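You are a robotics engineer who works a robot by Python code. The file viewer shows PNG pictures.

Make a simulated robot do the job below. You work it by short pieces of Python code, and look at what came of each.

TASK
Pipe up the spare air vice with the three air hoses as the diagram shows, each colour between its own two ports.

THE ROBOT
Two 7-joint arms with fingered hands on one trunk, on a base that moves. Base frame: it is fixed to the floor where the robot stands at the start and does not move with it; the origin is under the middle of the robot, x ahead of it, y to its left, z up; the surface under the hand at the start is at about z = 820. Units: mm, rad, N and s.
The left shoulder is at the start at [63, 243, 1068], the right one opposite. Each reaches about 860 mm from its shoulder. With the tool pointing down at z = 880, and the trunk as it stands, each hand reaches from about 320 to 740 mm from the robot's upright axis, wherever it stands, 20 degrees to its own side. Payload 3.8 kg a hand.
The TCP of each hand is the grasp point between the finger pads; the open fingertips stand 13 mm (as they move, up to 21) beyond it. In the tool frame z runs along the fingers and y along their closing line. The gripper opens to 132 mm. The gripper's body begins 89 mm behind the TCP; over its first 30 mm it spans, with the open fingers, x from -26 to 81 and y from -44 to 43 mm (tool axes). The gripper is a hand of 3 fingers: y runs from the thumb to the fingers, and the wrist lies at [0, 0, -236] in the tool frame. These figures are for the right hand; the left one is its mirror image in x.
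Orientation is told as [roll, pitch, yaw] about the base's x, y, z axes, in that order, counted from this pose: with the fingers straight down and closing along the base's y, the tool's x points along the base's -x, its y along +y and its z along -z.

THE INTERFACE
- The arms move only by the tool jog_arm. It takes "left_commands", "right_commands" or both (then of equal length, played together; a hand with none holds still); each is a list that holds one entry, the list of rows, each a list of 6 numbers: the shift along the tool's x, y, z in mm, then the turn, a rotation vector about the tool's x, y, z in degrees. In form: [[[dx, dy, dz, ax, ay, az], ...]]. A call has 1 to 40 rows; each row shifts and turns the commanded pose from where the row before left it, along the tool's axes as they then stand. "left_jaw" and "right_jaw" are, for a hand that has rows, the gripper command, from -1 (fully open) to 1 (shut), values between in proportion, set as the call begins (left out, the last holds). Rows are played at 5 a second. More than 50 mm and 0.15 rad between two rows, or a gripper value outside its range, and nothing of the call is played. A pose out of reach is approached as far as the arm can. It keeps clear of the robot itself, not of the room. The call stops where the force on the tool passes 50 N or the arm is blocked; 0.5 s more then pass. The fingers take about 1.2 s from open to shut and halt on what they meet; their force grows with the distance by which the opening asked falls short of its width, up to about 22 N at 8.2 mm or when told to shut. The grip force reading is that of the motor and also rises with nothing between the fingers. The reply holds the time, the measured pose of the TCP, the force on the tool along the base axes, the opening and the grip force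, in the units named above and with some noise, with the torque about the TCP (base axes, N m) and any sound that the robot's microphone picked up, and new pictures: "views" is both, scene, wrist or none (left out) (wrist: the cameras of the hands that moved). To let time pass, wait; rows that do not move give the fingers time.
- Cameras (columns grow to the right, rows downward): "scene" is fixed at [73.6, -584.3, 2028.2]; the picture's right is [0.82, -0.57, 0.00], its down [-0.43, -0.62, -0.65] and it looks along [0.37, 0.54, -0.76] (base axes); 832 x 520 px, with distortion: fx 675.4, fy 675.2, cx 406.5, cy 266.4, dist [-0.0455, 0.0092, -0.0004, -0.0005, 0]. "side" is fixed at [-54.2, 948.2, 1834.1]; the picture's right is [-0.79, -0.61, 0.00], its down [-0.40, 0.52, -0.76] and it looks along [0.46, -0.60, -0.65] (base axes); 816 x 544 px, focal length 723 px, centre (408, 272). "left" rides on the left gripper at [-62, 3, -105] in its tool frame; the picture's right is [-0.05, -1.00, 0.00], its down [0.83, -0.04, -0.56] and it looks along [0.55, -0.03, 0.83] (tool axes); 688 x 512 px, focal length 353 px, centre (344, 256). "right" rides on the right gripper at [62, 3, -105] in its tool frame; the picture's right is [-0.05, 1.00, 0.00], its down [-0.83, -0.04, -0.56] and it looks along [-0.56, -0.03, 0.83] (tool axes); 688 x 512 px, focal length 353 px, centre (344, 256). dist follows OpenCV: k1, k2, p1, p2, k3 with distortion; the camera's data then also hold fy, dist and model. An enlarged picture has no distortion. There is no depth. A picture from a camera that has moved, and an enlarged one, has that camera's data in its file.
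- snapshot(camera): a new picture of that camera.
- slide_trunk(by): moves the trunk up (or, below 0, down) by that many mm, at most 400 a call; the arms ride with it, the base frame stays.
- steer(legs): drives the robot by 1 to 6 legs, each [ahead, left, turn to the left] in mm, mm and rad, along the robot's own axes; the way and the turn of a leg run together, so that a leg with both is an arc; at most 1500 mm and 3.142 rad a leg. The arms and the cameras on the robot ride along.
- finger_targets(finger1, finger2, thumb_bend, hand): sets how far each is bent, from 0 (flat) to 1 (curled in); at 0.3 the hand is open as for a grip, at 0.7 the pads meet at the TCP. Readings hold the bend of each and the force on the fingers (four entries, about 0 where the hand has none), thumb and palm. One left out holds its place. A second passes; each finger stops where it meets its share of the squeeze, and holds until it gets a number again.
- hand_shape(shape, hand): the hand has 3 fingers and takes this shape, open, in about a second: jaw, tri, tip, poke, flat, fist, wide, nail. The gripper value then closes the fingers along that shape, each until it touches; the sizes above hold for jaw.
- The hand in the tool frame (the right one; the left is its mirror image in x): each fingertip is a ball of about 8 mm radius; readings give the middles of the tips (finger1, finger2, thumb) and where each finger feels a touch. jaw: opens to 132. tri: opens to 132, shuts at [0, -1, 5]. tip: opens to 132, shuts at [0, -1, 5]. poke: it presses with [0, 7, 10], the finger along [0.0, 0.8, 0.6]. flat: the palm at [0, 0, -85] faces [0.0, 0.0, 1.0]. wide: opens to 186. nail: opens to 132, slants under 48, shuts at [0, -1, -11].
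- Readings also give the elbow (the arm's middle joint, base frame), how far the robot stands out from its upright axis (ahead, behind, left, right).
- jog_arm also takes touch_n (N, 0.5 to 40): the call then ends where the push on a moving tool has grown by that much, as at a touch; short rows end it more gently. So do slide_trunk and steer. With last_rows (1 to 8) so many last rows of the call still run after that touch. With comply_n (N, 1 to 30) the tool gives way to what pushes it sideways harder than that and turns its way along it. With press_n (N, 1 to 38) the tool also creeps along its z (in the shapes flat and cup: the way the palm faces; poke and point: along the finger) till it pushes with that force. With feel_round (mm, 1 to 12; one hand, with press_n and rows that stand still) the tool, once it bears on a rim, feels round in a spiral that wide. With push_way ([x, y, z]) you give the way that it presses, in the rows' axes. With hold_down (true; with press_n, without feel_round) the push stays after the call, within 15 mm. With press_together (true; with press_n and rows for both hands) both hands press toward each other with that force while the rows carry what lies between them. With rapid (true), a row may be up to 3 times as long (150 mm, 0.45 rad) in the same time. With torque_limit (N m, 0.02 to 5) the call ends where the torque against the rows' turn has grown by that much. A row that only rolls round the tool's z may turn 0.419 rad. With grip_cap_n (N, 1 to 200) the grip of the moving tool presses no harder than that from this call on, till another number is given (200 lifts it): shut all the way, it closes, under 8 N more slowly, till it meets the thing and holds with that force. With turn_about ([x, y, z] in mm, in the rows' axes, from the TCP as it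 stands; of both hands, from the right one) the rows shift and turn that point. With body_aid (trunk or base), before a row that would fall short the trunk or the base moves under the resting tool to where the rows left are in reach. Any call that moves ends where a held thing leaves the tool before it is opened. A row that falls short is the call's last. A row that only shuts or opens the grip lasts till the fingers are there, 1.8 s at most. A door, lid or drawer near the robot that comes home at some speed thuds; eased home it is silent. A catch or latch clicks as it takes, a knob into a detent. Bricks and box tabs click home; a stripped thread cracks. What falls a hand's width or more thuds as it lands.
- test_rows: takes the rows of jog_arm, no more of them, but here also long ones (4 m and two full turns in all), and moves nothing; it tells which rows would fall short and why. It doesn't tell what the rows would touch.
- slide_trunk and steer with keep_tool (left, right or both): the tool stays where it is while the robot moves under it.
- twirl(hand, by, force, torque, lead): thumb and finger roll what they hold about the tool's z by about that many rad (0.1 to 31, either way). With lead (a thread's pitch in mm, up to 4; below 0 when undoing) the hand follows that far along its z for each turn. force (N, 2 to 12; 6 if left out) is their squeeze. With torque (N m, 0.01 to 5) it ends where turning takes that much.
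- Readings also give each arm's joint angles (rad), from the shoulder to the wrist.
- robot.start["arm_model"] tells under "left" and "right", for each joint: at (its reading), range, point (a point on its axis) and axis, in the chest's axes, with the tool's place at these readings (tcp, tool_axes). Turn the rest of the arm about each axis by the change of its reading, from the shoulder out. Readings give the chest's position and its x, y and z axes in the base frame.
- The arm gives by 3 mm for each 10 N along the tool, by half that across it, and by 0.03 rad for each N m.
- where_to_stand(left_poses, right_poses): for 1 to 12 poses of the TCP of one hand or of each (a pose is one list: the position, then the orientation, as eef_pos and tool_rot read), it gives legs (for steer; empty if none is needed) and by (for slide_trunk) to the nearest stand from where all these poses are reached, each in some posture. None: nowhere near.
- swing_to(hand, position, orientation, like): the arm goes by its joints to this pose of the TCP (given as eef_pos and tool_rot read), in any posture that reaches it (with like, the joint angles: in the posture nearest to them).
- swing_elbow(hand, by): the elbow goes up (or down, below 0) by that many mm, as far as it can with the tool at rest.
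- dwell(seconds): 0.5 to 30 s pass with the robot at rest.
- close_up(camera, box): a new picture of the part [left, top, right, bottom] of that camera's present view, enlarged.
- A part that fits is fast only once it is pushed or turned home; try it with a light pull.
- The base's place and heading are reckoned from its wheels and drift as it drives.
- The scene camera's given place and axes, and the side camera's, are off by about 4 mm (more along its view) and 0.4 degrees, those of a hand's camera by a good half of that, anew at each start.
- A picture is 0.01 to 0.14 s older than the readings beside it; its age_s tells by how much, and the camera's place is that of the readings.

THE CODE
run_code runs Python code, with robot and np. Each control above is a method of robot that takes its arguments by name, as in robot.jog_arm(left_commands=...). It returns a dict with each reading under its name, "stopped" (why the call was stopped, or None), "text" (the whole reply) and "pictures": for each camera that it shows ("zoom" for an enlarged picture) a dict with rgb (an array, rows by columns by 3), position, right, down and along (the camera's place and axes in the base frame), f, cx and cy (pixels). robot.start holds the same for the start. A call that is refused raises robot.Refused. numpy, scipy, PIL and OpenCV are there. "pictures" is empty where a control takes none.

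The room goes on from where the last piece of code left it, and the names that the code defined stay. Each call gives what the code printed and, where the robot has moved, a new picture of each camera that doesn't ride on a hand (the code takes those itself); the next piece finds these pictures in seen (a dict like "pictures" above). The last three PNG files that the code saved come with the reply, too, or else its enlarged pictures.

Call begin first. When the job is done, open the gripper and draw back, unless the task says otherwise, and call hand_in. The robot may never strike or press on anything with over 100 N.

Request:
begin()

```text
The code runs in /workdir/runs/start0.
t: 0.0
left_eef_pos: [281.8, 334.7, 1072.9]
left_tool_rot: [0.0, 0.0, -0.002]
left_ft_force: [0.4, 0.4, -1.1]
left_torque: [-0.01, 0.0, 0.02]
left_opening: 131.6
left_grasp_force: 0.0
left_shape: jaw
left_bend: [0.3, 0.3, 0.3]
left_finger forces: [0.0, 0.0, 0.1, 0.0, 0.0, 0.0]
left_fingertips: [[-11.6, 74.3, 5.3], [12.0, 73.9, 4.7], [-0.4, -75.5, 4.2]]
left_joint angles: [0.253, 1.841, 1.007, 2.183, -0.862, 2.009, -0.564]
left_elbow: [123.2, 544.6, 1167.2]
right_eef_pos: [469.3, 0.7, 988.0]
right_tool_rot: [0.0, 0.001, 0.0]
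right_ft_force: [-0.3, 0.7, -0.9]
right_torque: [0.03, 0.0, -0.01]
right_opening: 131.9
right_grasp_force: 0.0
right_shape: jaw
right_bend: [0.3, 0.3, 0.3]
right_finger forces: [0.1, 0.0, 0.0, 0.1, 0.0, 0.0]
right_fingertips: [[11.5, 73.9, 4.9], [-11.8, 74.0, 4.9], [0.3, -75.2, 4.6]]
right_joint angles: [1.96, 0.595, -0.85, 1.625, 1.59, -2.011, -0.115]
right_elbow: [410.2, -263.1, 1096.5]
trunk travel left (down, up): [-379.0, 102.0]
robot x, y, heading: [-2.1, -5.5, 0.002]
stands out: [510.0, 280.0, 616.0, 331.0]
chest position: [40.4, -0.1, 1078.4]
chest axes: [[0.8964, 0.0, -0.4433], [0.0, 1.0, 0.0], [0.4433, 0.0, 0.8964]]
at 0 s; pictures: scene, side
```

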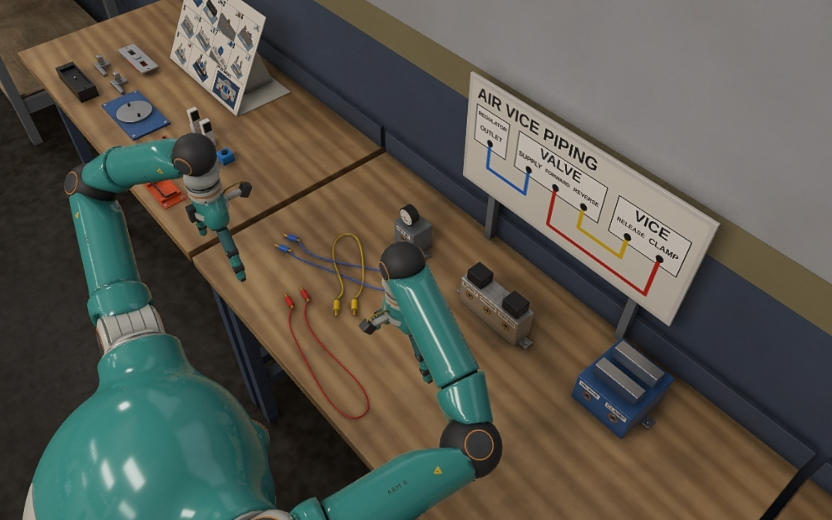

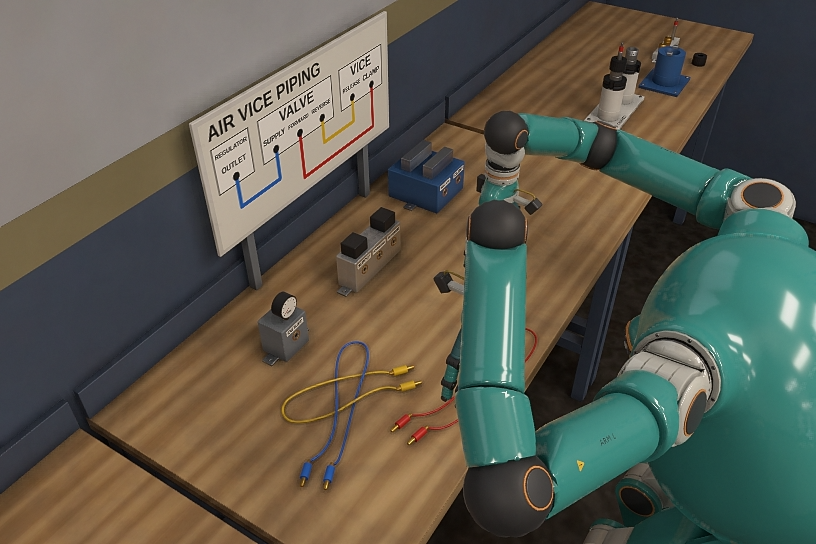

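```python
import numpy as np, cv2
from PIL import Image
print(robot.start.keys())
print({k:v for k,v in robot.start.items() if k not in('pictures','text')})
def save(p,name):
    Image.fromarray(np.asarray(p['rgb']).astype(np.uint8)).save(name)
r=robot.close_up(camera='scene',box=[450,60,730,340]); print(r['text']); save(r['pictures']['zoom'],'a.png')
r=robot.close_up(camera='scene',box=[440,240,560,360]); save(r['pictures']['zoom'],'b.png')
r=robot.close_up(camera='scene',box=[560,330,690,450]); save(r['pictures']['zoom'],'c.png')
print({k:v for k,v in r['pictures']['zoom'].items() if k!='rgb'})
```

```text
dict_keys(['stopped', 'text', 't', 'left_eef_pos', 'left_tool_rot', 'left_ft_force', 'left_torque', 'left_opening', 'left_grasp_force', 'left_shape', 'left_bend', 'left_finger forces', 'left_fingertips', 'left_joint angles', 'left_elbow', 'right_eef_pos', 'right_tool_rot', 'right_ft_force', 'right_torque', 'right_opening', 'right_grasp_force', 'right_shape', 'right_bend', 'right_finger forces', 'right_fingertips', 'right_joint angles', 'right_elbow', 'trunk travel left (down, up)', 'robot x, y, heading', 'stands out', 'chest position', 'chest axes', 'pictures', 'arm_model'])
{'stopped': None, 't': 0.0, 'left_eef_pos': [281.8, 334.7, 1072.9], 'left_tool_rot': [0.0, 0.0, -0.002], 'left_ft_force': [0.4, 0.4, -1.1], 'left_torque': [-0.01, 0.0, 0.02], 'left_opening': 131.6, 'left_grasp_force': 0.0, 'left_shape': 'jaw', 'left_bend': [0.3, 0.3, 0.3], 'left_finger forces': [0.0, 0.0, 0.1, 0.0, 0.0, 0.0], 'left_fingertips': [[-11.6, 74.3, 5.3], [12.0, 73.9, 4.7], [-0.4, -75.5, 4.2]], 'left_joint angles': [0.253, 1.841, 1.007, 2.183, -0.862, 2.009, -0.564], 'left_elbow': [123.2, 544.6, 1167.2], 'right_eef_pos': [469.3, 0.7, 988.0], 'right_tool_rot': [0.0, 0.001, 0.0], 'right_ft_force':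 [-0.3, 0.7, -0.9], 'right_torque': [0.03, 0.0, -0.01], 'right_opening': 131.9, 'right_grasp_force': 0.0, 'right_shape': 'jaw', 'right_bend': [0.3, 0.3, 0.3], 'right_finger forces': [0.1, 0.0, 0.0, 0.1, 0.0, 0.0], 'right_fingertips': [[11.5, 73.9, 4.9], [-11.8, 74.0, 4.9], [0.3, -75.2, 4.6]], 'right_joint angles': [1.96, 0.595, -0.85, 1.625, 1.59, -2.011, -0.115], 'right_elbow': [410.2, -263.1, 1096.5], 'trunk travel left (down, up)': [-379.0, 102.0], 'robot x, y, heading': [-2.1, -5.5, 0.002], 'stands out': [510.0, 280.0, 616.0, 331.0], 'chest position': [40.4, -0.1, 1078.4], 'chest axes': [[0.8964, 0.0, -0.4433], [0.0, 1.0, 0.0], [0.4433, 0.0, 0.8964]], 'arm_model': {'left': {'at': [0.2536, 1.84115, 1.00688, 2.18411, -0.86219, 2.00905, -0.56392], 'range': [[-1.15192, 2.96706], [-0.40143, 2.56563], [-2.56563, 2.56563], [0.03491, 2.51327], [-2.86234, 2.86234], [-2.00713, 2.00713], [-3.00197, 3.00197]], 'point': [[20.0, 173.9, 0.0], [25.1, 242.7, 0.6], [25.8, 335.9, 26.5], [36.6, 545.7, 114.1], [65.3, 491.8, 192.9], [115.0, 337.0, 313.4], [139.4, 336.9, 264.1]], 'axis': [[0.0, -0.9553, -0.2955], [0.968, -0.0741, 0.2396], [-0.0075, -0.9634, -0.2679], [0.9521, 0.075, -0.2963], [-0.2456, 0.7649, -0.5954], [0.7578, 0.5345, 0.3742], [-0.4432, 0.0007, 0.8964]], 'slides': [False, False, False, False, False, False, False], 'tcp': [219.8, 336.8, 101.5], 'tool_axes': [[-0.8964, 0.0, -0.4432], [0.0003, 1.0, -0.0007], [0.4432, -0.0007, -0.8964]]}, 'right': {'at': [1.95948, 0.59586, -0.8491, 1.6242, 1.58982, -2.00992, -0.11572], 'range': [[-1.15192, 2.96706], [-0.40143, 2.56563], [-2.56563, 2.56563], [0.03491, 2.51327], [-2.86234, 2.86234], [-2.00713, 2.00713], [-3.00197, 3.00197]], 'point': [[20.0, -173.9, 0.0], [38.9, -234.6, 26.9], [124.5, -251.2, 68.7], [322.9, -263.5, 179.6], [339.9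, -181.5, 233.8], [320.7, 0.4, 320.3], [345.1, 0.4, 271.0]], 'axis': [[0.0, -0.9553, 0.2955], [0.379, -0.2735, -0.8841], [0.8852, -0.1714, 0.4325], [-0.4627, -0.42, 0.7807], [-0.095, 0.8991, 0.4274], [0.8901, -0.1156, 0.441], [0.4439, -0.0001, -0.8961]], 'slides': [False, False, False, False, False, False, False], 'tcp': [425.6, 0.4, 108.5], 'tool_axes': [[-0.8961, 0.0, -0.4439], [0.0001, 1.0, -0.0001], [0.4439, -0.0001, -0.8961]]}}}
1.83 times; it has an f, cx and cy of its own
{'position': array([  73.6, -584.3, 2028.2]), 'right': array([ 0.8194, -0.5732,  0.    ]), 'down': array([-0.4341, -0.6205, -0.6531]), 'along': array([ 0.3744,  0.5352, -0.7573]), 'f': 2869.1, 'cx': -520.7, 'cy': -271.3, 'age_s': 0.048}
at 0 s; pictures: a.png, b.png, c.png
```

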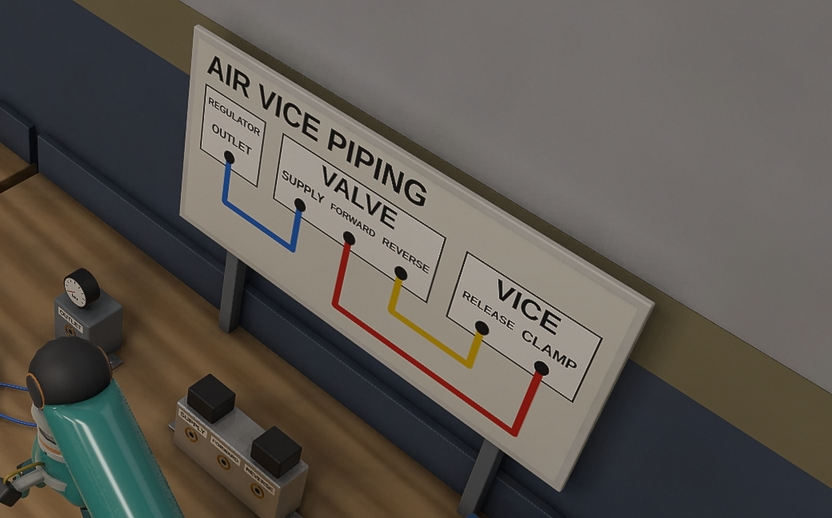

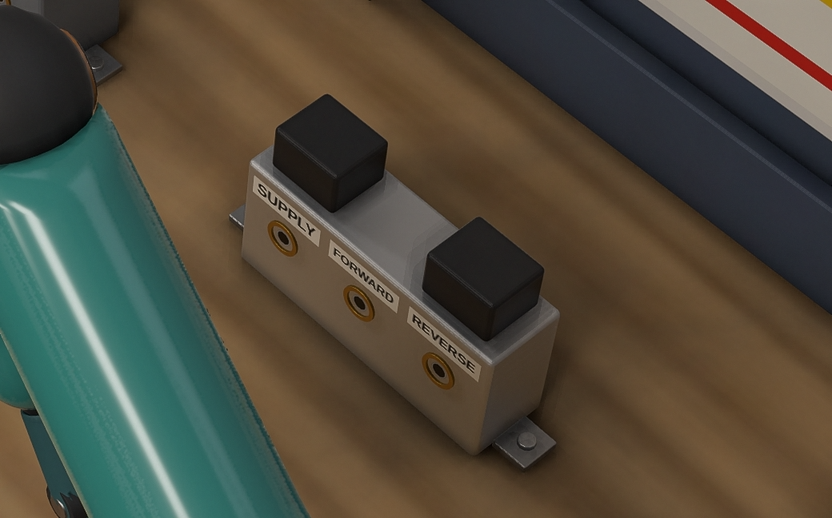

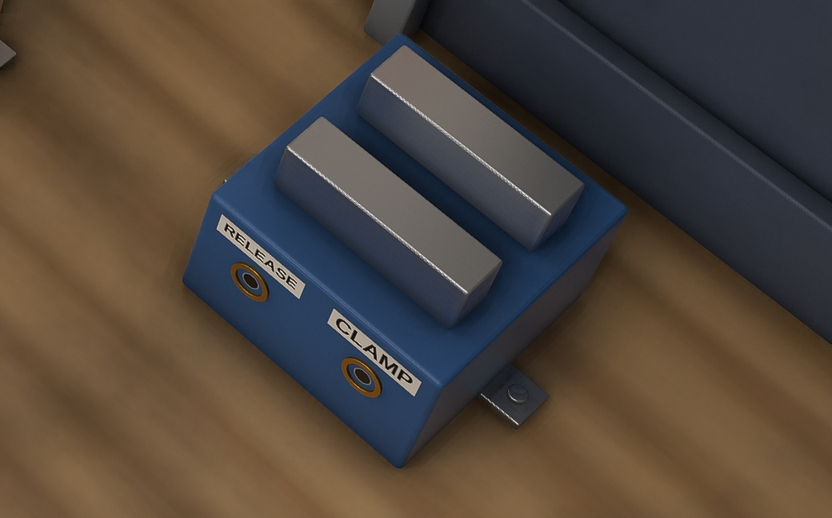

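```python
r=robot.close_up(camera='side',box=[260,320,470,500]); save(r['pictures']['zoom'],'a.png')
r=robot.close_up(camera='scene',box=[260,215,400,330]); save(r['pictures']['zoom'],'b.png')
r=robot.snapshot(camera='right'); save(r['pictures']['right'],'c.png'); print({k:v for k,v in r['pictures']['right'].items() if k!='rgb'})
print({k:v for k,v in robot.start['pictures']['scene'].items() if k!='rgb'})
```

```text
{'position': array([ 407.6,    4.3, 1092.6]), 'right': array([0.0523, 0.9986, 0.0014]), 'down': array([ 0.8299, -0.0443,  0.556 ]), 'along': array([ 0.5554, -0.0279, -0.8312]), 'f': 353.3, 'cx': 344.0, 'cy': 256.0, 'age_s': 0.016}
{'position': array([  73.6, -584.3, 2028.2]), 'right': array([ 0.8194, -0.5732,  0.    ]), 'down': array([-0.4341, -0.6205, -0.6531]), 'along': array([ 0.3744,  0.5352, -0.7573]), 'f': 675.4, 'cx': 406.5, 'cy': 266.4, 'fy': 675.2, 'dist': array([-0.0455,  0.0092, -0.0004, -0.0005,  0.    ]), 'model': 'radial', 'age_s': 0.048}
at 0 s; pictures: a.png, b.png, c.png
```

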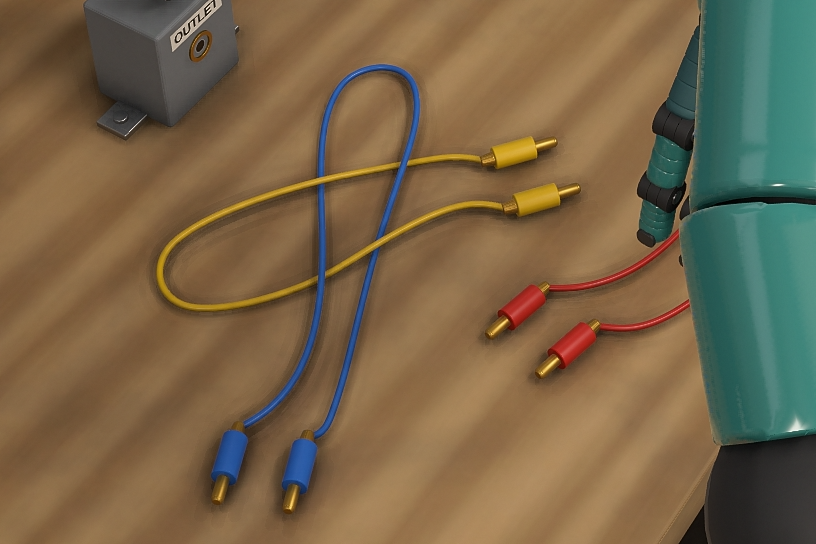

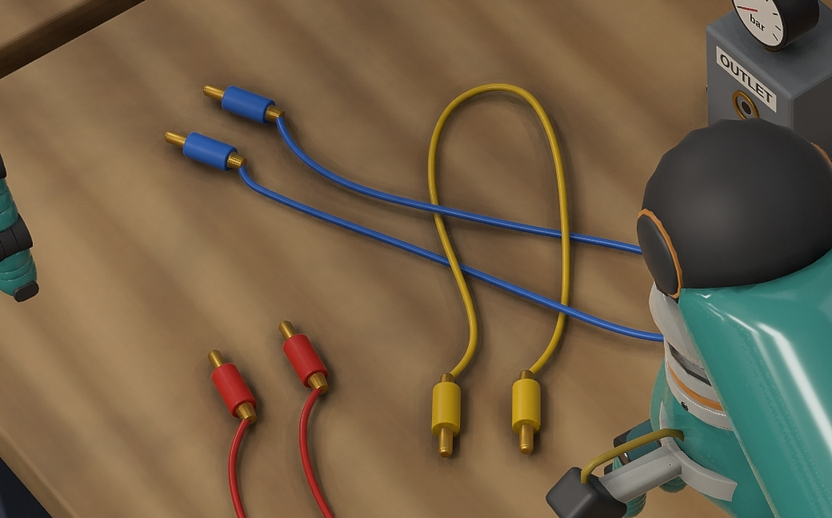

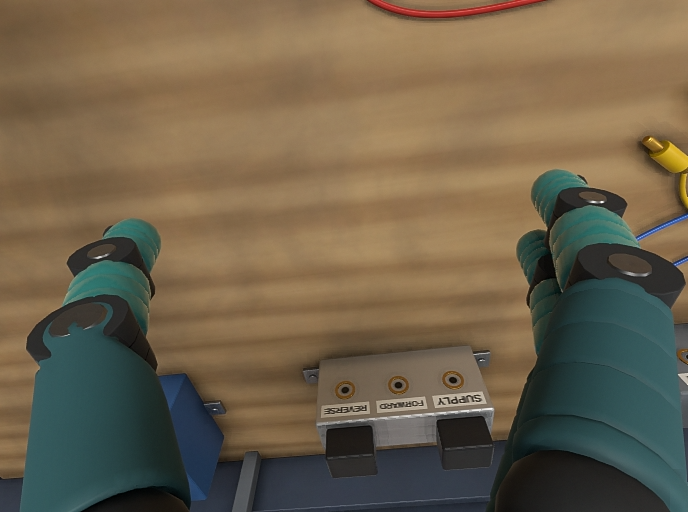

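```python
from scipy.spatial.transform import Rotation as Ro
def ray(p,u,v):
    if 'dist' in p and p['dist'] is not None and np.any(p['dist']):
        K=np.array([[p['f'],0,p['cx']],[0,p.get('fy',p['f']),p['cy']],[0,0,1]])
        x,y=cv2.undistortPoints(np.array([[[u,v]]],float),K,np.array(p['dist']))[0,0]
    else:
        x=(u-p['cx'])/p['f']; y=(v-p['cy'])/p.get('fy',p['f'])
    d=np.array(p['right'])*x+np.array(p['down'])*y+np.array(p['along'])
    return np.array(p['position'],float),d/np.linalg.norm(d)
def onz(p,u,v,z):
    o,d=ray(p,u,v); return o+d*(z-o[2])/d[2]
def tri(*obs):
    A=np.zeros((3,3));b=np.zeros(3);rs=[]
    for p,u,v in obs:
        o,d=ray(p,u,v);M=np.eye(3)-np.outer(d,d);A+=M;b+=M@o;rs.append((o,M))
    X=np.linalg.solve(A,b)
    return X,[round(float(np.linalg.norm(M@(X-o))),2) for o,M in rs]
def proj(p,X):
    d=np.array(X,float)-np.array(p['position'])
    x,y,z=d@np.array(p['right']),d@np.array(p['down']),d@np.array(p['along'])
    x/=z;y/=z
    if 'dist' in p and p['dist'] is not None:
        k1,k2,p1,p2,k3=p['dist'];r2=x*x+y*y;g=1+k1*r2+k2*r2*r2+k3*r2**3
        x,y=x*g+2*p1*x*y+p2*(r2+2*x*x),y*g+p1*(r2+2*y*y)+2*p2*x*y
    return np.array([p['cx']+p['f']*x,p['cy']+p.get('fy',p['f'])*y])
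np.set_printoptions(precision=1,suppress=True)
def zoom(cam,box,name=None):
    r=robot.close_up(camera=cam,box=[int(x) for x in box]);p=r['pictures']['zoom']
    if name: save(p,name)
    return p
Z={}
Z['side_hose']=zoom('side',[260,320,470,500]); Z['sc_hose']=zoom('scene',[260,215,400,330])
Z['sc_valve']=zoom('scene',[440,240,560,360]);Z['sc_vice']=zoom('scene',[560,330,690,450])
Z['side_valve']=zoom('side',[320,200,420,300],'a.png')
Z['side_vice']=zoom('side',[380,130,480,220],'b.png')
Z['side_reg']=zoom('side',[245,280,325,370],'c.png')
R0=r['pictures']['right']
```

```text
at 0 s; pictures: a.png, b.png, c.png
```

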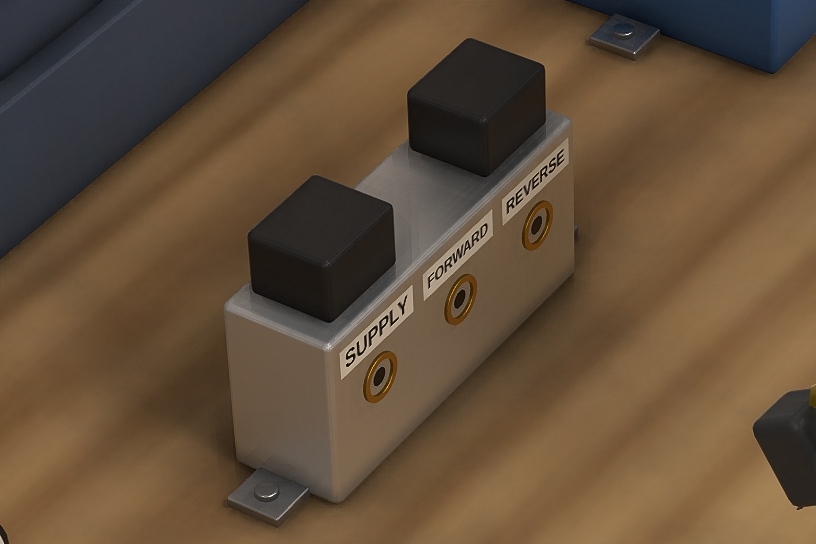

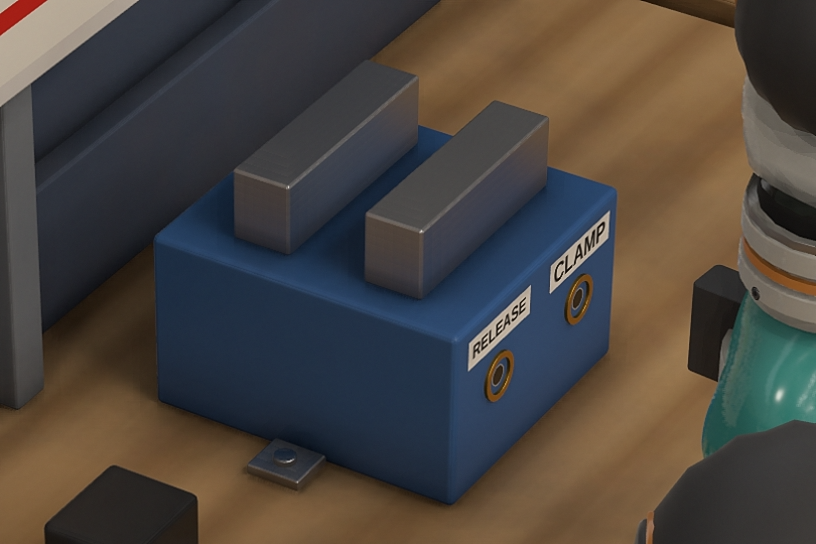

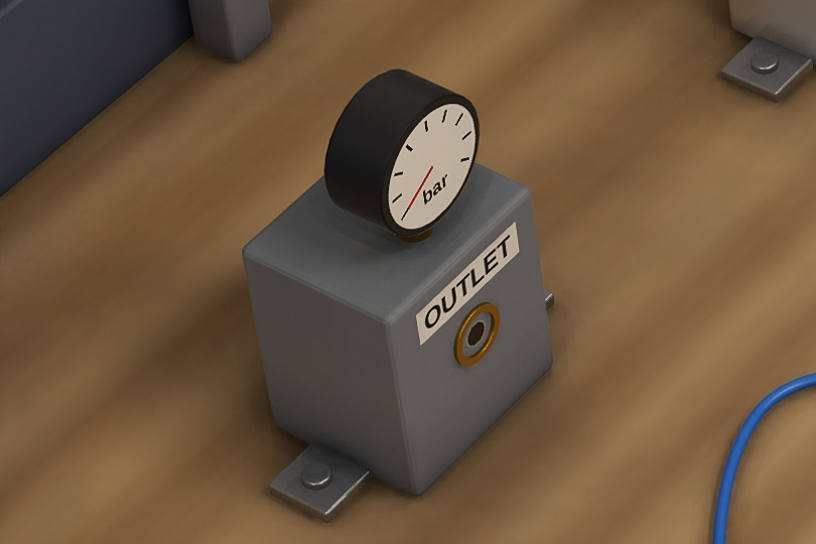

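```python
sv,cv_,svi,cvi=Z['side_valve'],Z['sc_valve'],Z['side_vice'],Z['sc_vice']
sh,ch=Z['side_hose'],Z['sc_hose']
print('SUP',tri((sv,379.5,377),(cv_,283,238)), tri((sv,379.5,377),(cv_,283,238),(R0,453,379.5)))
print('FWD',tri((sv,460,299),(cv_,359.5,302.5)),tri((sv,460,299),(cv_,359.5,302.5),(R0,398.5,384.5)))
print('REV',tri((sv,537,225),(cv_,438,370.5)),tri((sv,537,225),(cv_,438,370.5),(R0,345,389.5)))
print('REL',tri((svi,499,376),(cvi,250,281)))
print('CLA',tri((svi,578,299),(cvi,362,377)))
print('OUT',tri((Z['side_reg'],477,333),(ch,746,105)))
print('valve corners top',tri((sv,330,349),(cv_,251,160)),tri((sv,571,118),(cv_,492,362)))
print('valve corners bottom',tri((sv,337,503),(cv_,243,258)),tri((sv,574,275),(cv_,479,455)))
print('vice corners top',tri((svi,455,339),(cvi,213,194)),tri((svi,617,188),(cvi,440,386)))
print('vice corners bot',tri((svi,452,504),(cvi,183,283)),tri((svi,609,351),(cvi,401,468)))
print('vice back',tri((svi,155,238),(cvi,402,35)))
for n,a,b in [('b1 tip',(217,502),(205,90)),('b1 rear',(240,424),(279,116)),('b2 tip',(289,511),(166,136)),('b2 rear',(309,432),(243,162)),
 ('y1 tip',(556,142),(527,453)),('y1 rear',(483,162),(526,372)),('y2 tip',(579,187),(446,455)),('y2 rear',(505,209),(447,375)),
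 ('r1 tip',(489,335),(284,323)),('r1 rear',(548,286),(321,390)),('r2 tip',(538,376),(213,352)),('r2 rear',(597,324),(249,419))]:
    print(n,tri((sh,*a),(ch,*b)))
```

```text
SUP (array([717.2,  94.1, 857.9]), [0.4, 0.4]) (array([716.3,  96.3, 861.3]), [1.73, 3.49, 4.19])
FWD (array([722.5,  39.2, 858.5]), [0.59, 0.59]) (array([721.9,  41.4, 861.2]), [1.87, 3.0, 3.93])
REV (array([727.4, -15.7, 858.8]), [0.53, 0.53]) (array([727.3, -13.8, 861. ]), [1.89, 2.5, 3.64])
REL (array([ 748.6, -238.1,  859.2]), [1.21, 1.21])
CLA (array([ 755. , -302.1,  859.2]), [1.12, 1.12])
OUT (array([695.7, 319. , 858.3]), [0.53, 0.53])
valve corners top (array([715.8, 122.9, 892.3]), [0.96, 0.96]) (array([732. , -43.8, 893.7]), [0.81, 0.81])
valve corners bottom (array([716.9, 122.1, 812.7]), [0.06, 0.06]) (array([734.1, -45.4, 812.4]), [2.51, 2.51])
vice corners top (array([ 747.6, -206.1,  893.7]), [0.78, 0.78]) (array([ 759.1, -333.1,  894.4]), [1.05, 1.05])
vice corners bot (array([ 747.5, -207.3,  815.1]), [0.88, 0.88]) (array([ 760.1, -334.3,  815.5]), [2.09, 2.09])
vice back (array([ 885.4, -193.6,  892. ]), [0.79, 0.79])
b1 tip (array([481.9, 531. , 816.7]), [0.36, 0.36])
b1 rear (array([504.9, 488.8, 818.7]), [0.34, 0.34])
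b2 tip (array([447.8, 512. , 817.4]), [0.1, 0.1])
b2 rear (array([471.9, 469.7, 819.1]), [0.2, 0.2])
y1 tip (array([493.7, 218.7, 817.8]), [0.52, 0.52])
y1 rear (array([518.9, 260.4, 819.9]), [1.19, 1.19])
y2 tip (array([459.9, 239.9, 818.8]), [0.42, 0.42])
y2 rear (array([485.1, 281.5, 820. ]), [1.22, 1.22])
r1 tip (array([435. , 359.2, 819.2]), [0.75, 0.75])
r1 rear (array([429.4, 310.9, 818.7]), [0.47, 0.47])
r2 tip (array([396.3, 363.9, 818.3]), [0.81, 0.81])
r2 rear (array([390.8, 315.4, 818.8]), [0.52, 0.52])
at 0 s; pictures: none, as the robot has not moved
```

```python
ims=[]
for shp in ['tip','nail','tri','jaw']:
    r=robot.hand_shape(shape=shp,hand='right'); print(shp,'open',r['right_fingertips'],r['right_opening'])
    r=robot.jog_arm(right_commands=[[[0,0,0,0,0,0]]],right_jaw=0.76,views='wrist')
    print(shp,'0.76',r['right_fingertips'],r['right_opening'],r['right_bend'])
    ims.append(r['pictures']['right']['rgb'])
print(r['text'])
Image.fromarray(np.vstack([np.hstack(ims[:2]),np.hstack(ims[2:])]).astype(np.uint8)).save('a.png')
```

```text
tip open [[11.5, 73.9, 4.9], [-11.8, 74.0, 4.9], [0.3, -75.2, 4.6]] 131.9
tip 0.76 [[12.1, 14.9, 5.4], [-11.8, 15.0, 5.5], [0.7, -16.9, 3.7]] 14.8 [0.66, 0.66, 0.65]
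nail open [[13.0, 72.6, 5.6], [-11.7, 71.1, 5.5], [-0.4, -72.9, 5.3]] 124.8
nail 0.76 [[11.9, 15.8, -11.3], [-11.7, 16.0, -10.4], [-0.1, -16.9, -12.7]] 15.9 [0.71, 0.71, 0.54]
tri open [[11.7, 70.1, 6.4], [-11.6, 70.1, 6.3], [0.4, -72.6, 5.5]] 129.2
tri 0.76 [[12.0, 15.5, 4.7], [-11.6, 14.9, 4.7], [-0.4, -16.0, 3.8]] 15.0 [0.66, 0.66, 0.65]
jaw open [[12.0, 72.2, 6.4], [-11.7, 72.1, 5.8], [0.2, -72.9, 4.8]] 124.3
jaw 0.76 [[11.8, 10.4, 3.3], [-12.2, 10.9, 2.8], [-0.5, -13.0, 1.9]] 16.3 [0.69, 0.69, 0.65]
t: 14.4
left_eef_pos: [281.8, 334.7, 1072.9]
left_tool_rot: [0.0, 0.0, -0.002]
left_ft_force: [0.5, -0.7, 0.9]
left_mean force: [0.11, -0.09, 0.11]
left_torque: [0.01, -0.03, 0.05]
left_opening: 131.6
left_grasp_force: 0.2
left_shape: jaw
left_bend: [0.3, 0.3, 0.3]
left_finger forces: [0.0, 0.1, 0.0, 0.1, 0.0, 0.0]
left_fingertips: [[-11.6, 74.3, 5.3], [12.0, 73.9, 4.7], [-0.4, -75.5, 4.2]]
left_joint angles: [0.253, 1.841, 1.007, 2.183, -0.862, 2.009, -0.564]
left_elbow: [123.2, 544.6, 1167.2]
right_eef_pos: [469.3, 0.7, 988.0]
right_tool_rot: [0.0, 0.001, 0.0]
right_ft_force: [0.4, -0.3, -0.6]
right_mean force: [-0.07, 0.07, 0.25]
right_torque: [-0.02, -0.01, 0.01]
right_opening: 16.3
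right_grasp_force: 0.0
right_shape: jaw
right_bend: [0.69, 0.69, 0.65]
right_finger forces: [0.0, 0.0, 0.0, 0.0, 0.0, 0.1]
right_fingertips: [[11.8, 10.4, 3.3], [-12.2, 10.9, 2.8], [-0.5, -13.0, 1.9]]
right_joint angles: [1.96, 0.595, -0.85, 1.625, 1.59, -2.011, -0.115]
right_elbow: [410.2, -262.6, 1098.8]
right joints allow a turn about the tool's z of: [3.142, -2.793]
trunk travel left (down, up): [-379.0, 102.0]
robot x, y, heading: [-2.1, -5.5, 0.002]
stands out: [510.0, 280.0, 616.0, 331.0]
chest position: [40.4, -0.1, 1078.4]
chest axes: [[0.8964, 0.0, -0.4433], [0.0, 1.0, 0.0], [0.4433, 0.0, 0.8964]]
at 14 s; pictures: scene, side, a.png
```

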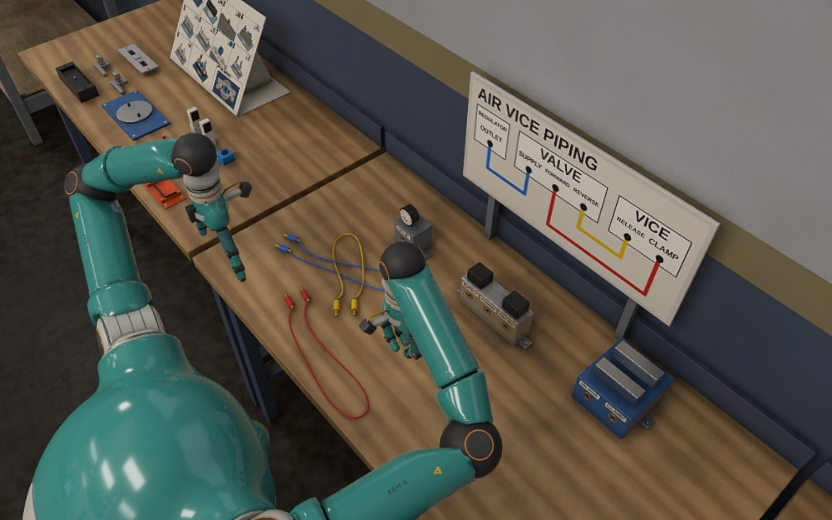

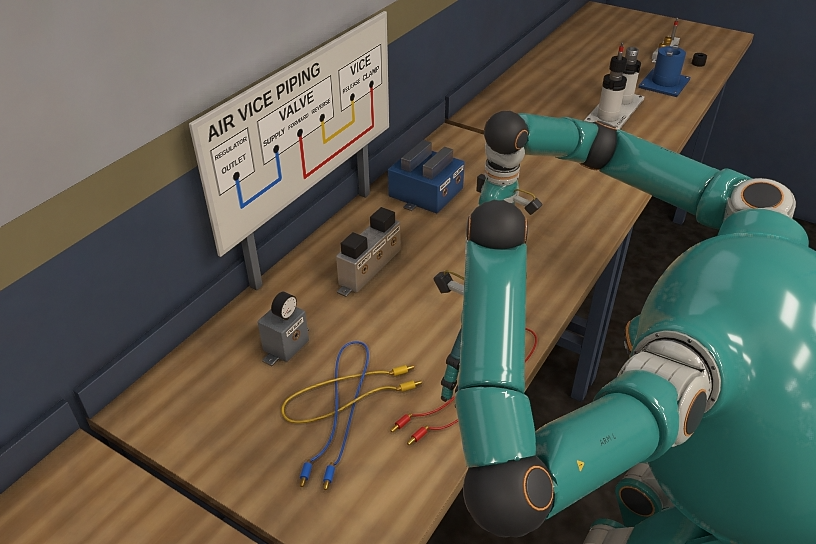

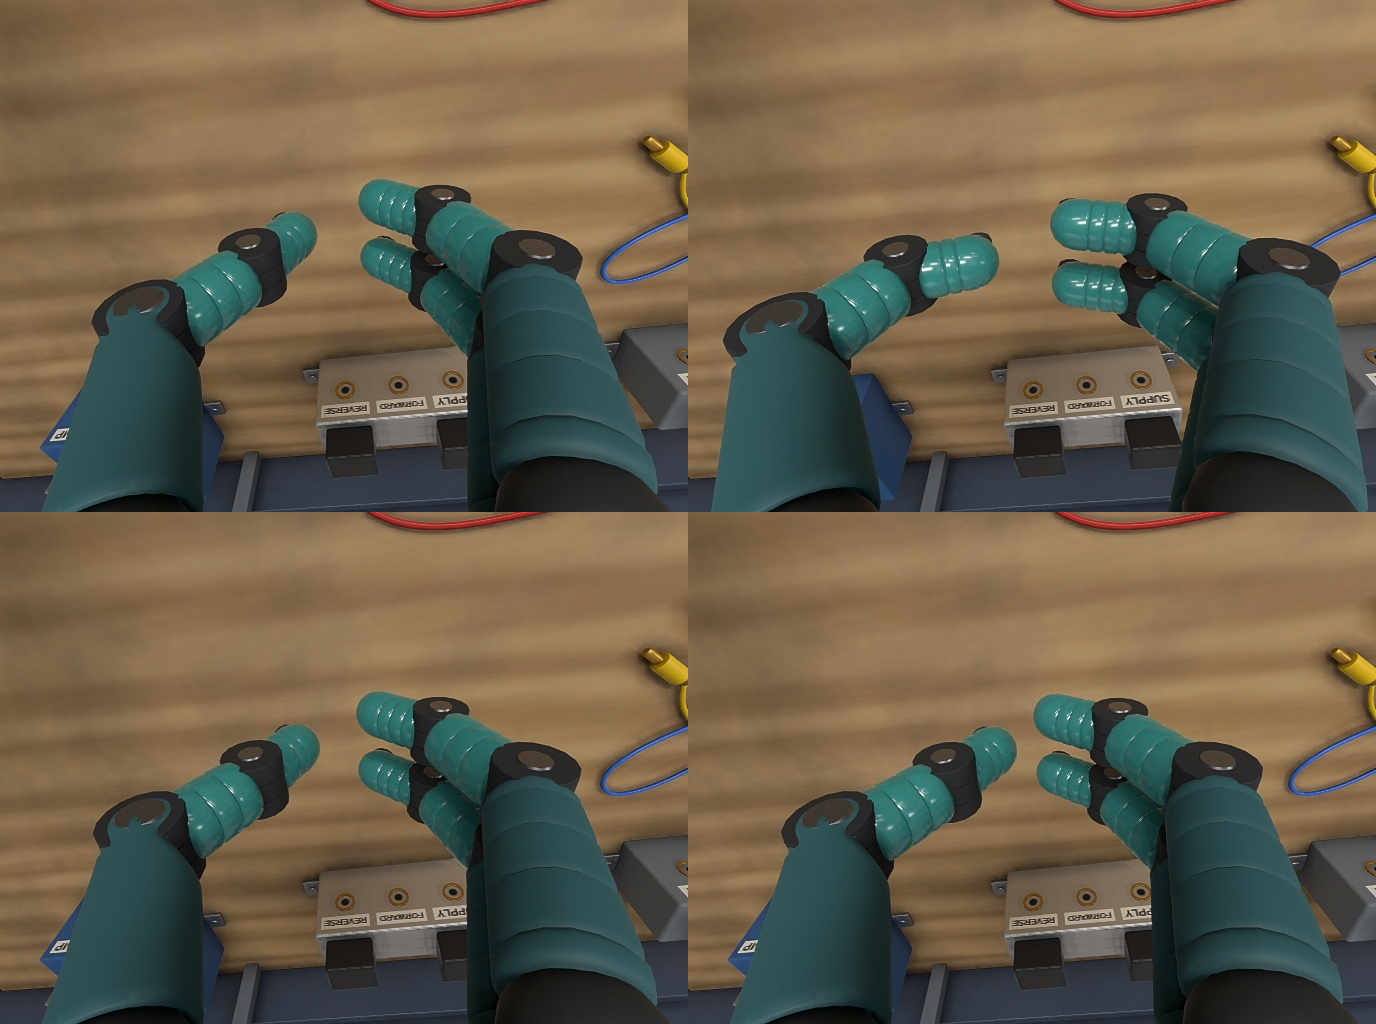

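```python
S0=robot.start['pictures']['scene'];D0=robot.start['pictures']['side']
for uv in [(195,258),(372,468),(385,153),(20,52)]: print('table',onz(S0,*uv,813))
for uv in [(291,310),(295,345),(320,395),(355,418),(368,405),(350,372),(320,340),(305,305)]: print('red',onz(S0,*uv,815))
bl=[(243,425),(290,385),(317,320),(321,200),(330,100),(380,68),(417,110),(400,170),(372,260),(345,370),(318,432)]
ye=[(483,160),(410,162),(320,180),(220,212),(160,270),(200,307),(290,290),(378,243),(460,205),(505,209)]
for n,l in (('blue',bl),('yel',ye)):
    P=np.array([onz(sh,*uv,815) for uv in l]);print(n,P[:,:2].round().tolist(),np.linalg.norm(np.diff(P,axis=0),axis=1).sum())
RB=np.diag([-1.,1,-1])
def Rof(rpy): return Ro.from_euler('xyz',rpy).as_matrix()@RB
def rpyof(R): return Ro.from_matrix(R@RB.T).as_euler('xyz')
def Ryp(yaw,pitch=0,roll=0): return Rof(np.radians([roll,pitch,yaw]))
last=r
def pose(hand='right'): return np.array(last[hand+'_eef_pos'],float),Rof(last[hand+'_tool_rot'])
def rows_to(p0,R0_,p1,R1,step=30,rstep=0.12,via=None):
    rv=Ro.from_matrix(R0_.T@R1).as_rotvec()
    n=max(1,int(np.ceil(max(np.linalg.norm(p1-p0)/step,np.linalg.norm(rv)/rstep))))
    rows=[];R=R0_.copy()
    for i in range(n):
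        rows.append(list(map(float,R.T@((p1-p0)/n)))+list(map(float,np.degrees(rv/n))))
        R=R@Ro.from_rotvec(rv/n).as_matrix()
    return rows
def brief(r,hand='right'):
    h=hand+'_'
    print(' t',r['t'],'pos',r[h+'eef_pos'],'rpy',np.degrees(r[h+'tool_rot']),'F',r.get(h+'mean force',r[h+'ft_force']),'open',r[h+'opening'],'ff',r[h+'finger forces'],'stop',r['stopped'])
    for l in r['text'].split('\n'):
        if not l.startswith(('t:','left_','right_','trunk','robot x','stands','chest','right joints','left joints')): print('   >',l)
def jog(rows,hand='right',jaw=None,quiet=False,**kw):
    global last
    for i in range(0,len(rows),40):
        a={hand+'_commands':[rows[i:i+40]]}
        if jaw is not None: a[hand+'_jaw']=jaw
        last=robot.jog_arm(**a,**kw)
        if last['stopped']: break
    if not quiet or last['stopped']: brief(last,hand)
    return last
def move(p=None,R=None,hand='right',step=30,rstep=0.12,still=0,**kw):
    p0,R0_=pose(hand)
    p=p0 if p is None else np.array(p,float); R=R0_ if R is None else R
    return jog(rows_to(p0,R0_,p,R,step,rstep)+[[0]*6]*still,hand,**kw)
def test(p,R,hand='right'):
    p0,R0_=pose(hand)
    t=robot.test_rows(**{hand+'_commands':[rows_to(p0,R0_,np.array(p,float),R,45,0.14)]});print(t['text'])
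def snap(cam='right',name=None):
    p=robot.snapshot(camera=cam)['pictures'][cam]
    if name: save(p,name)
    return p
for p,yaw in [((400,335,830),83),((470,500,830),118),((490,250,830),-121),((665,316,859),5),((685,91,859),5),((690,36,859),5),((720,-305,859),5)]:
    print(p,yaw,robot.where_to_stand(right_poses=[list(p)+[0,0,float(np.radians(yaw))]])['text'])
```

```text
table [271.8 588.7 813. ]
table [ 331.4 -101.8  813. ]
table [864.3 650.2 813. ]
table [ 157.1 1794.3  813. ]
red [386.2 315.8 815. ]
red [347.6 227.4 815. ]
red [329.9  90.1 815. ]
red [360.7   5.  815. ]
red [397.8  14.7 815. ]
red [409.2 101.6 815. ]
red [398.6 207.8 815. ]
red [419.1 310.2 815. ]
blue [[506.0, 487.0], [503.0, 451.0], [521.0, 409.0], [579.0, 341.0], [630.0, 276.0], [623.0, 235.0], [580.0, 249.0], [557.0, 293.0], [524.0, 357.0], [485.0, 425.0], [470.0, 465.0]] 581.663800779753
yel [[521.0, 256.0], [556.0, 285.0], [590.0, 329.0], [621.0, 385.0], [618.0, 438.0], [581.0, 443.0], [548.0, 402.0], [530.0, 345.0], [510.0, 292.0], [486.0, 278.0]] 451.9589058853793
(400, 335, 830) 83 legs: [[75.0, 150.0, 0.0]]
by: 0.0
(470, 500, 830) 118 legs: [[150.0, 300.0, 0.0]]
by: 0.0
(490, 250, 830) -121 legs: [[150.0, 75.0, 0.0]]
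by: 0.0
(665, 316, 859) 5 legs: [[150.0, 300.0, 0.0]]
by: 0.0
(685, 91, 859) 5 legs: [[150.0, 150.0, 0.0]]
by: 0.0
(690, 36, 859) 5 legs: [[150.0, 75.0, 0.0]]
by: 0.0
(720, -305, 859) 5 legs: [[150.0, 0.0, 0.0]]
by: 0.0
at 14 s; pictures: scene, side
```

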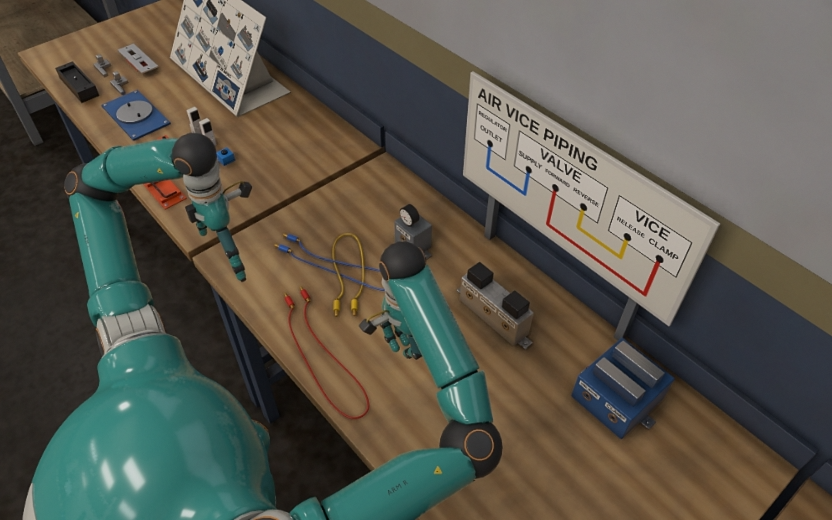

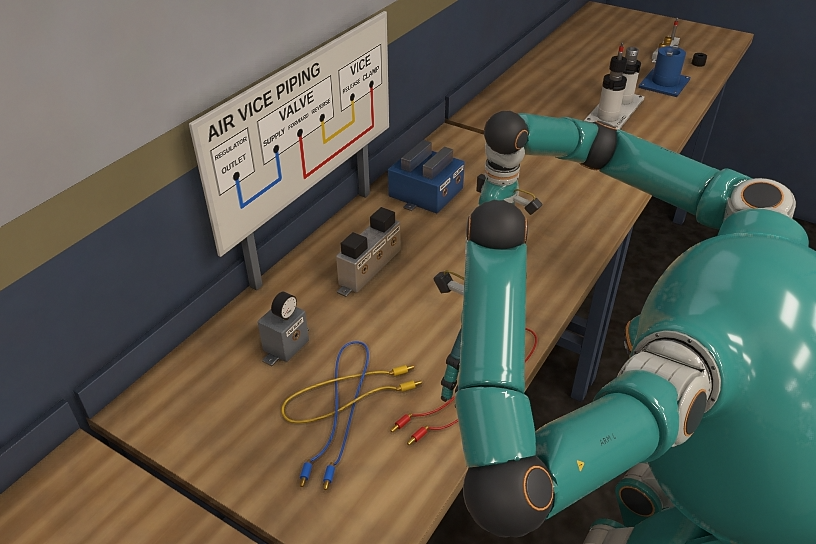

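```python
zoom('side',[520,250,816,544],'a.png')
zoom('side',[310,355,385,425],'b.png')
zoom('scene',[315,235,385,300],'c.png')
for p,yaw in [((400,335,830),83),((490,250,830),-121),((685,91,859),5),((690,36,859),5),((720,-305,859),5)]:
    print(p,yaw); test(p,Ryp(yaw))
```

```text
(400, 335, 830) 83
right hand would fall short: row 10, 11 (row 10: joint 2 at its end (1 is at the shoulder); short by 6.0 mm and 0.017 rad; no clear posture reaches the last pose from here; it does with the base 0.0 mm ahead and 100.0 to the left; it does with the tool turned by [0.524, -0.07, 0.0] rad about the base axes; with body_aid the robot looks for a place from which the rows are in reach)
right fingertips at the last pose, as now bent (base frame): [[389.0, 324.0, 826.0], [392.0, 348.0, 826.0], [413.0, 333.0, 827.0]]
(490, 250, 830) -121
right hand would fall short: row 16 (row 16: the arm is stretched; short by 10.0 mm and 0.07 rad; the last pose is in reach with the trunk moved by -50.0 mm; with body_aid the robot looks for a place from which the rows are in reach)
right fingertips at the last pose, as now bent (base frame): [[505.0, 255.0, 826.0], [493.0, 234.0, 826.0], [479.0, 256.0, 827.0]]
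(685, 91, 859) 5
right hand would fall short: row 5, 6 (row 5: the arm is stretched; short by 23.0 mm and 0.0 rad; no clear posture reaches the last pose from here; it does with the base 200.0 mm ahead and 0.0 to the left; it does with the tool turned by [0.401, -0.332, 0.0] rad about the base axes; with body_aid the robot looks for a place from which the rows are in reach)
right fingertips at the last pose, as now bent (base frame): [[673.0, 100.0, 856.0], [697.0, 102.0, 856.0], [687.0, 78.0, 857.0]]
(690, 36, 859) 5
right hand would fall short: row 6 (row 6: the arm is stretched; short by 45.0 mm and 0.017 rad; no clear posture reaches the last pose from here; it does with the base 100.0 mm ahead and 0.0 to the left; it does with the tool turned by [0.401, -0.332, 0.0] rad about the base axes; with body_aid the robot looks for a place from which the rows are in reach)
right fingertips at the last pose, as now bent (base frame): [[678.0, 45.0, 856.0], [702.0, 47.0, 856.0], [692.0, 23.0, 857.0]]
(720, -305, 859) 5
right hand would fall short: row 10 (row 10: the arm is stretched; short by 22.0 mm and 0.0 rad; no clear posture reaches the last pose from here; it does with the base 100.0 mm ahead and 0.0 to the left; it does with the tool turned by [0.017, -0.262, 0.0] rad about the base axes; with body_aid the robot looks for a place from which the rows are in reach)
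right fingertips at the last pose, as now bent (base frame): [[708.0, -296.0, 856.0], [732.0, -294.0, 856.0], [722.0, -318.0, 857.0]]
at 14 s; pictures: scene, side, a.png, b.png, c.png
```

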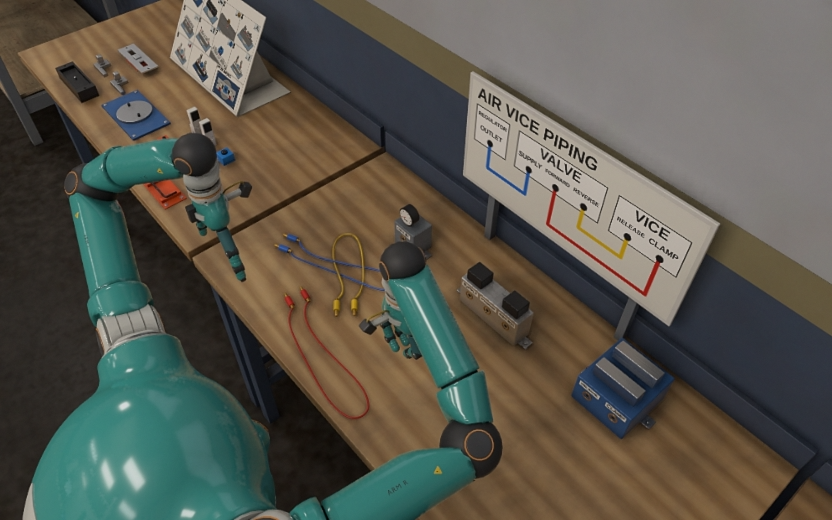

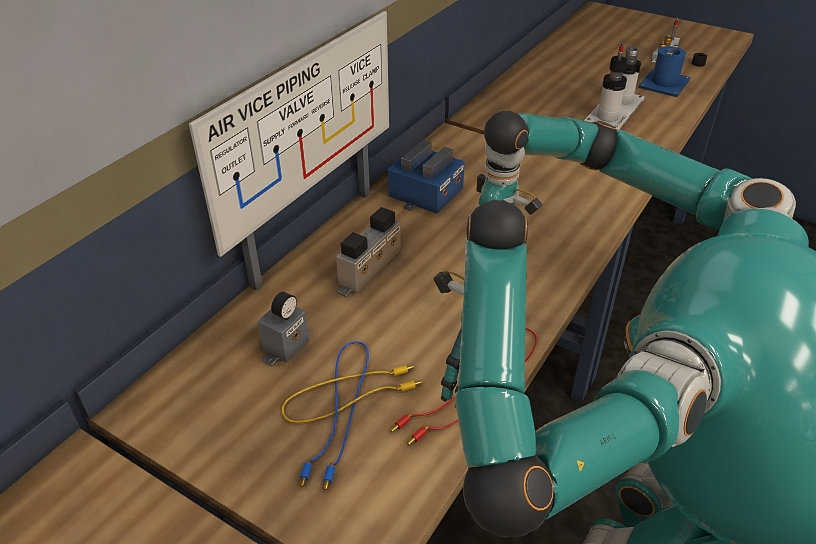

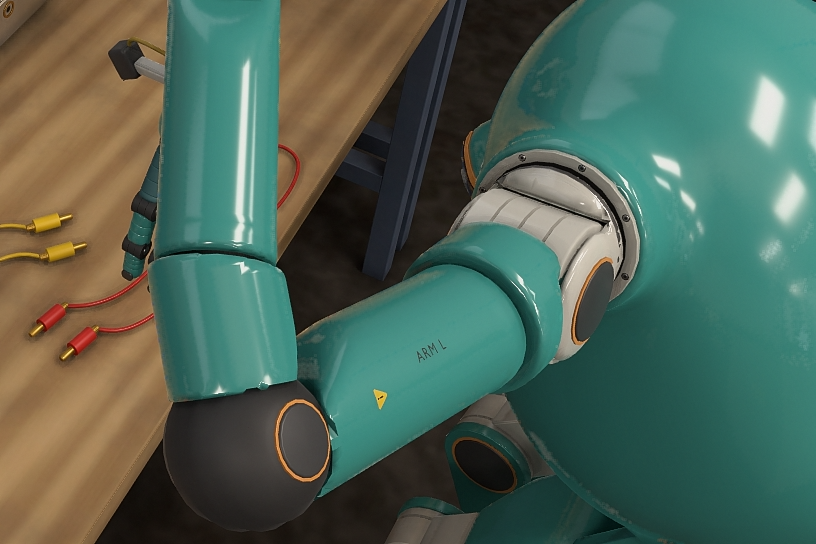

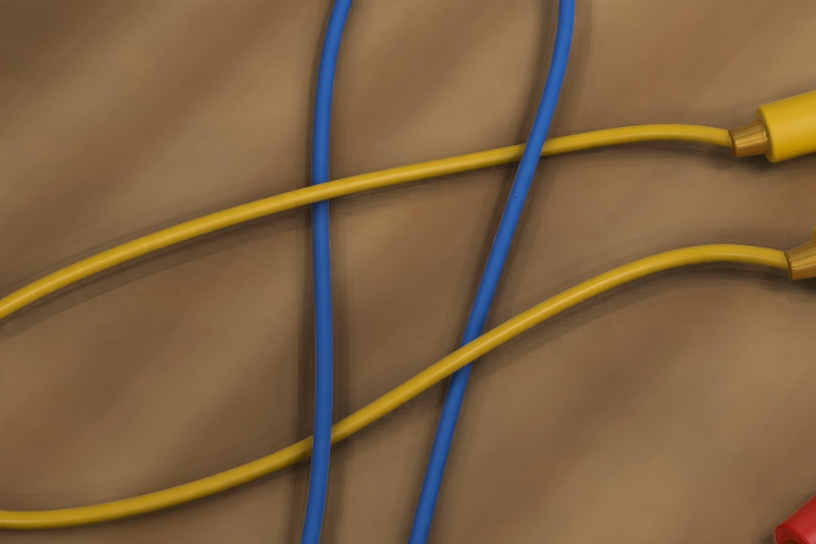

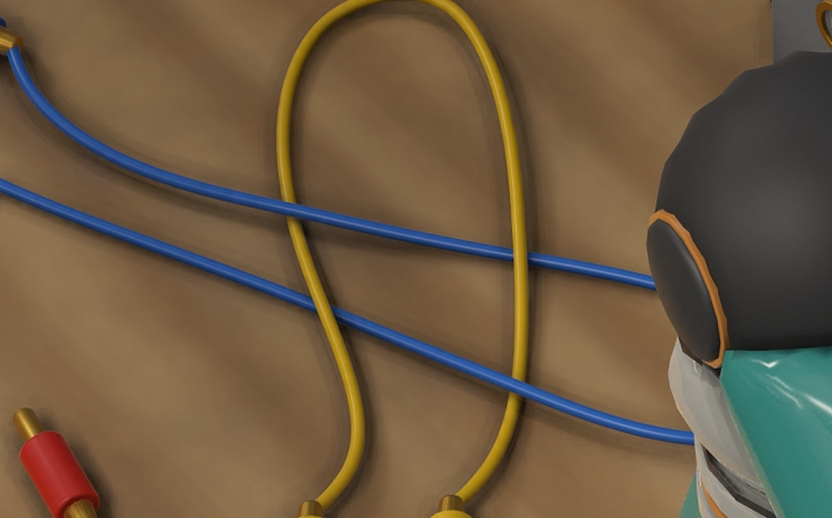

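```python
L0=snap('left','a.png'); print({k:v for k,v in L0.items() if k!='rgb'})
```

```text
{'position': array([ 344.5,  340.9, 1175.9]), 'right': array([ 0., -1.,  0.]), 'down': array([-0.8, -0. ,  0.6]), 'along': array([-0.6, -0. , -0.8]), 'f': 353.3, 'cx': 344.0, 'cy': 256.0, 'age_s': 0.03}
at 14 s; pictures: a.png
```

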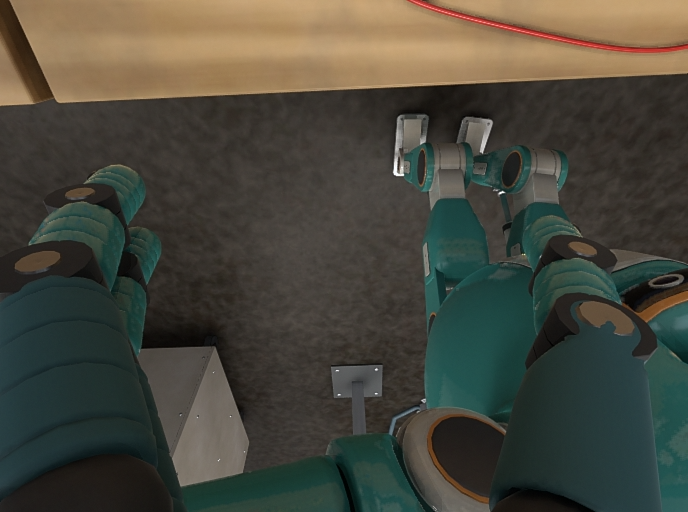

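```python
for uv in [(57,102),(344,89),(687,73)]: print('edge',onz(L0,*uv,813))
print('toe',onz(L0,412,114,0),onz(L0,478,118,0))
for z in (300,400,500): print('knee',onz(L0,450,142,z),onz(L0,545,147,z))
for z in (750,813,900): print('torso',onz(L0,500,262,z),onz(L0,600,250,z),onz(L0,680,262,z))
def P(p,yaw,pitch=0): return list(map(float,p))+[0,float(np.radians(pitch)),float(np.radians(yaw))]
print('right red', robot.where_to_stand(right_poses=[P((410,335,826),83),P((690,36,859),5),P((720,-305,859),5)])['text'])
print('right yel', robot.where_to_stand(right_poses=[P((490,250,826),-121),P((700,-18,859),5),P((720,-240,859),5)])['text'])
print('left blue', robot.where_to_stand(left_poses=[P((480,500,826),118-180),P((670,316,859),-175),P((690,91,859),-175)])['text'])
print('left yel', robot.where_to_stand(left_poses=[P((490,250,826),-121+180),P((700,-18,859),-175)])['text'])
```

```text
edge [266.4 611.4 813. ]
edge [291.3 338.  813. ]
edge [320.3  24.1 813. ]
toe [110.8 113.6   0. ] [109.2 -97.6   0. ]
knee [110.4  68.3 300. ] [ 109.9 -168.9  300. ]
knee [137.1  99.4 400. ] [ 136.7 -110.7  400. ]
knee [163.8 130.6 500. ] [163.5 -52.5 500. ]
torso [ 62.   97.6 750. ] [ 89.7 -39.4 750. ] [  75. -166.  750.]
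torso [103.8 133.6 813. ] [127.4  16.9 813. ] [114.9 -91.1 813. ]
torso [161.5 183.3 900. ] [179.4  94.5 900. ] [169.9  12.5 900. ]
right red legs: [[150.0, 75.0, 0.0], [0.0, 0.0, 0.262]]
by: 0.0
right yel legs: [[150.0, 75.0, 0.0]]
by: 0.0
left blue legs: [[150.0, -75.0, 0.0]]
by: 0.0
left yel legs: [[150.0, -150.0, 0.0]]
by: 0.0
at 14 s; pictures: scene, side
```

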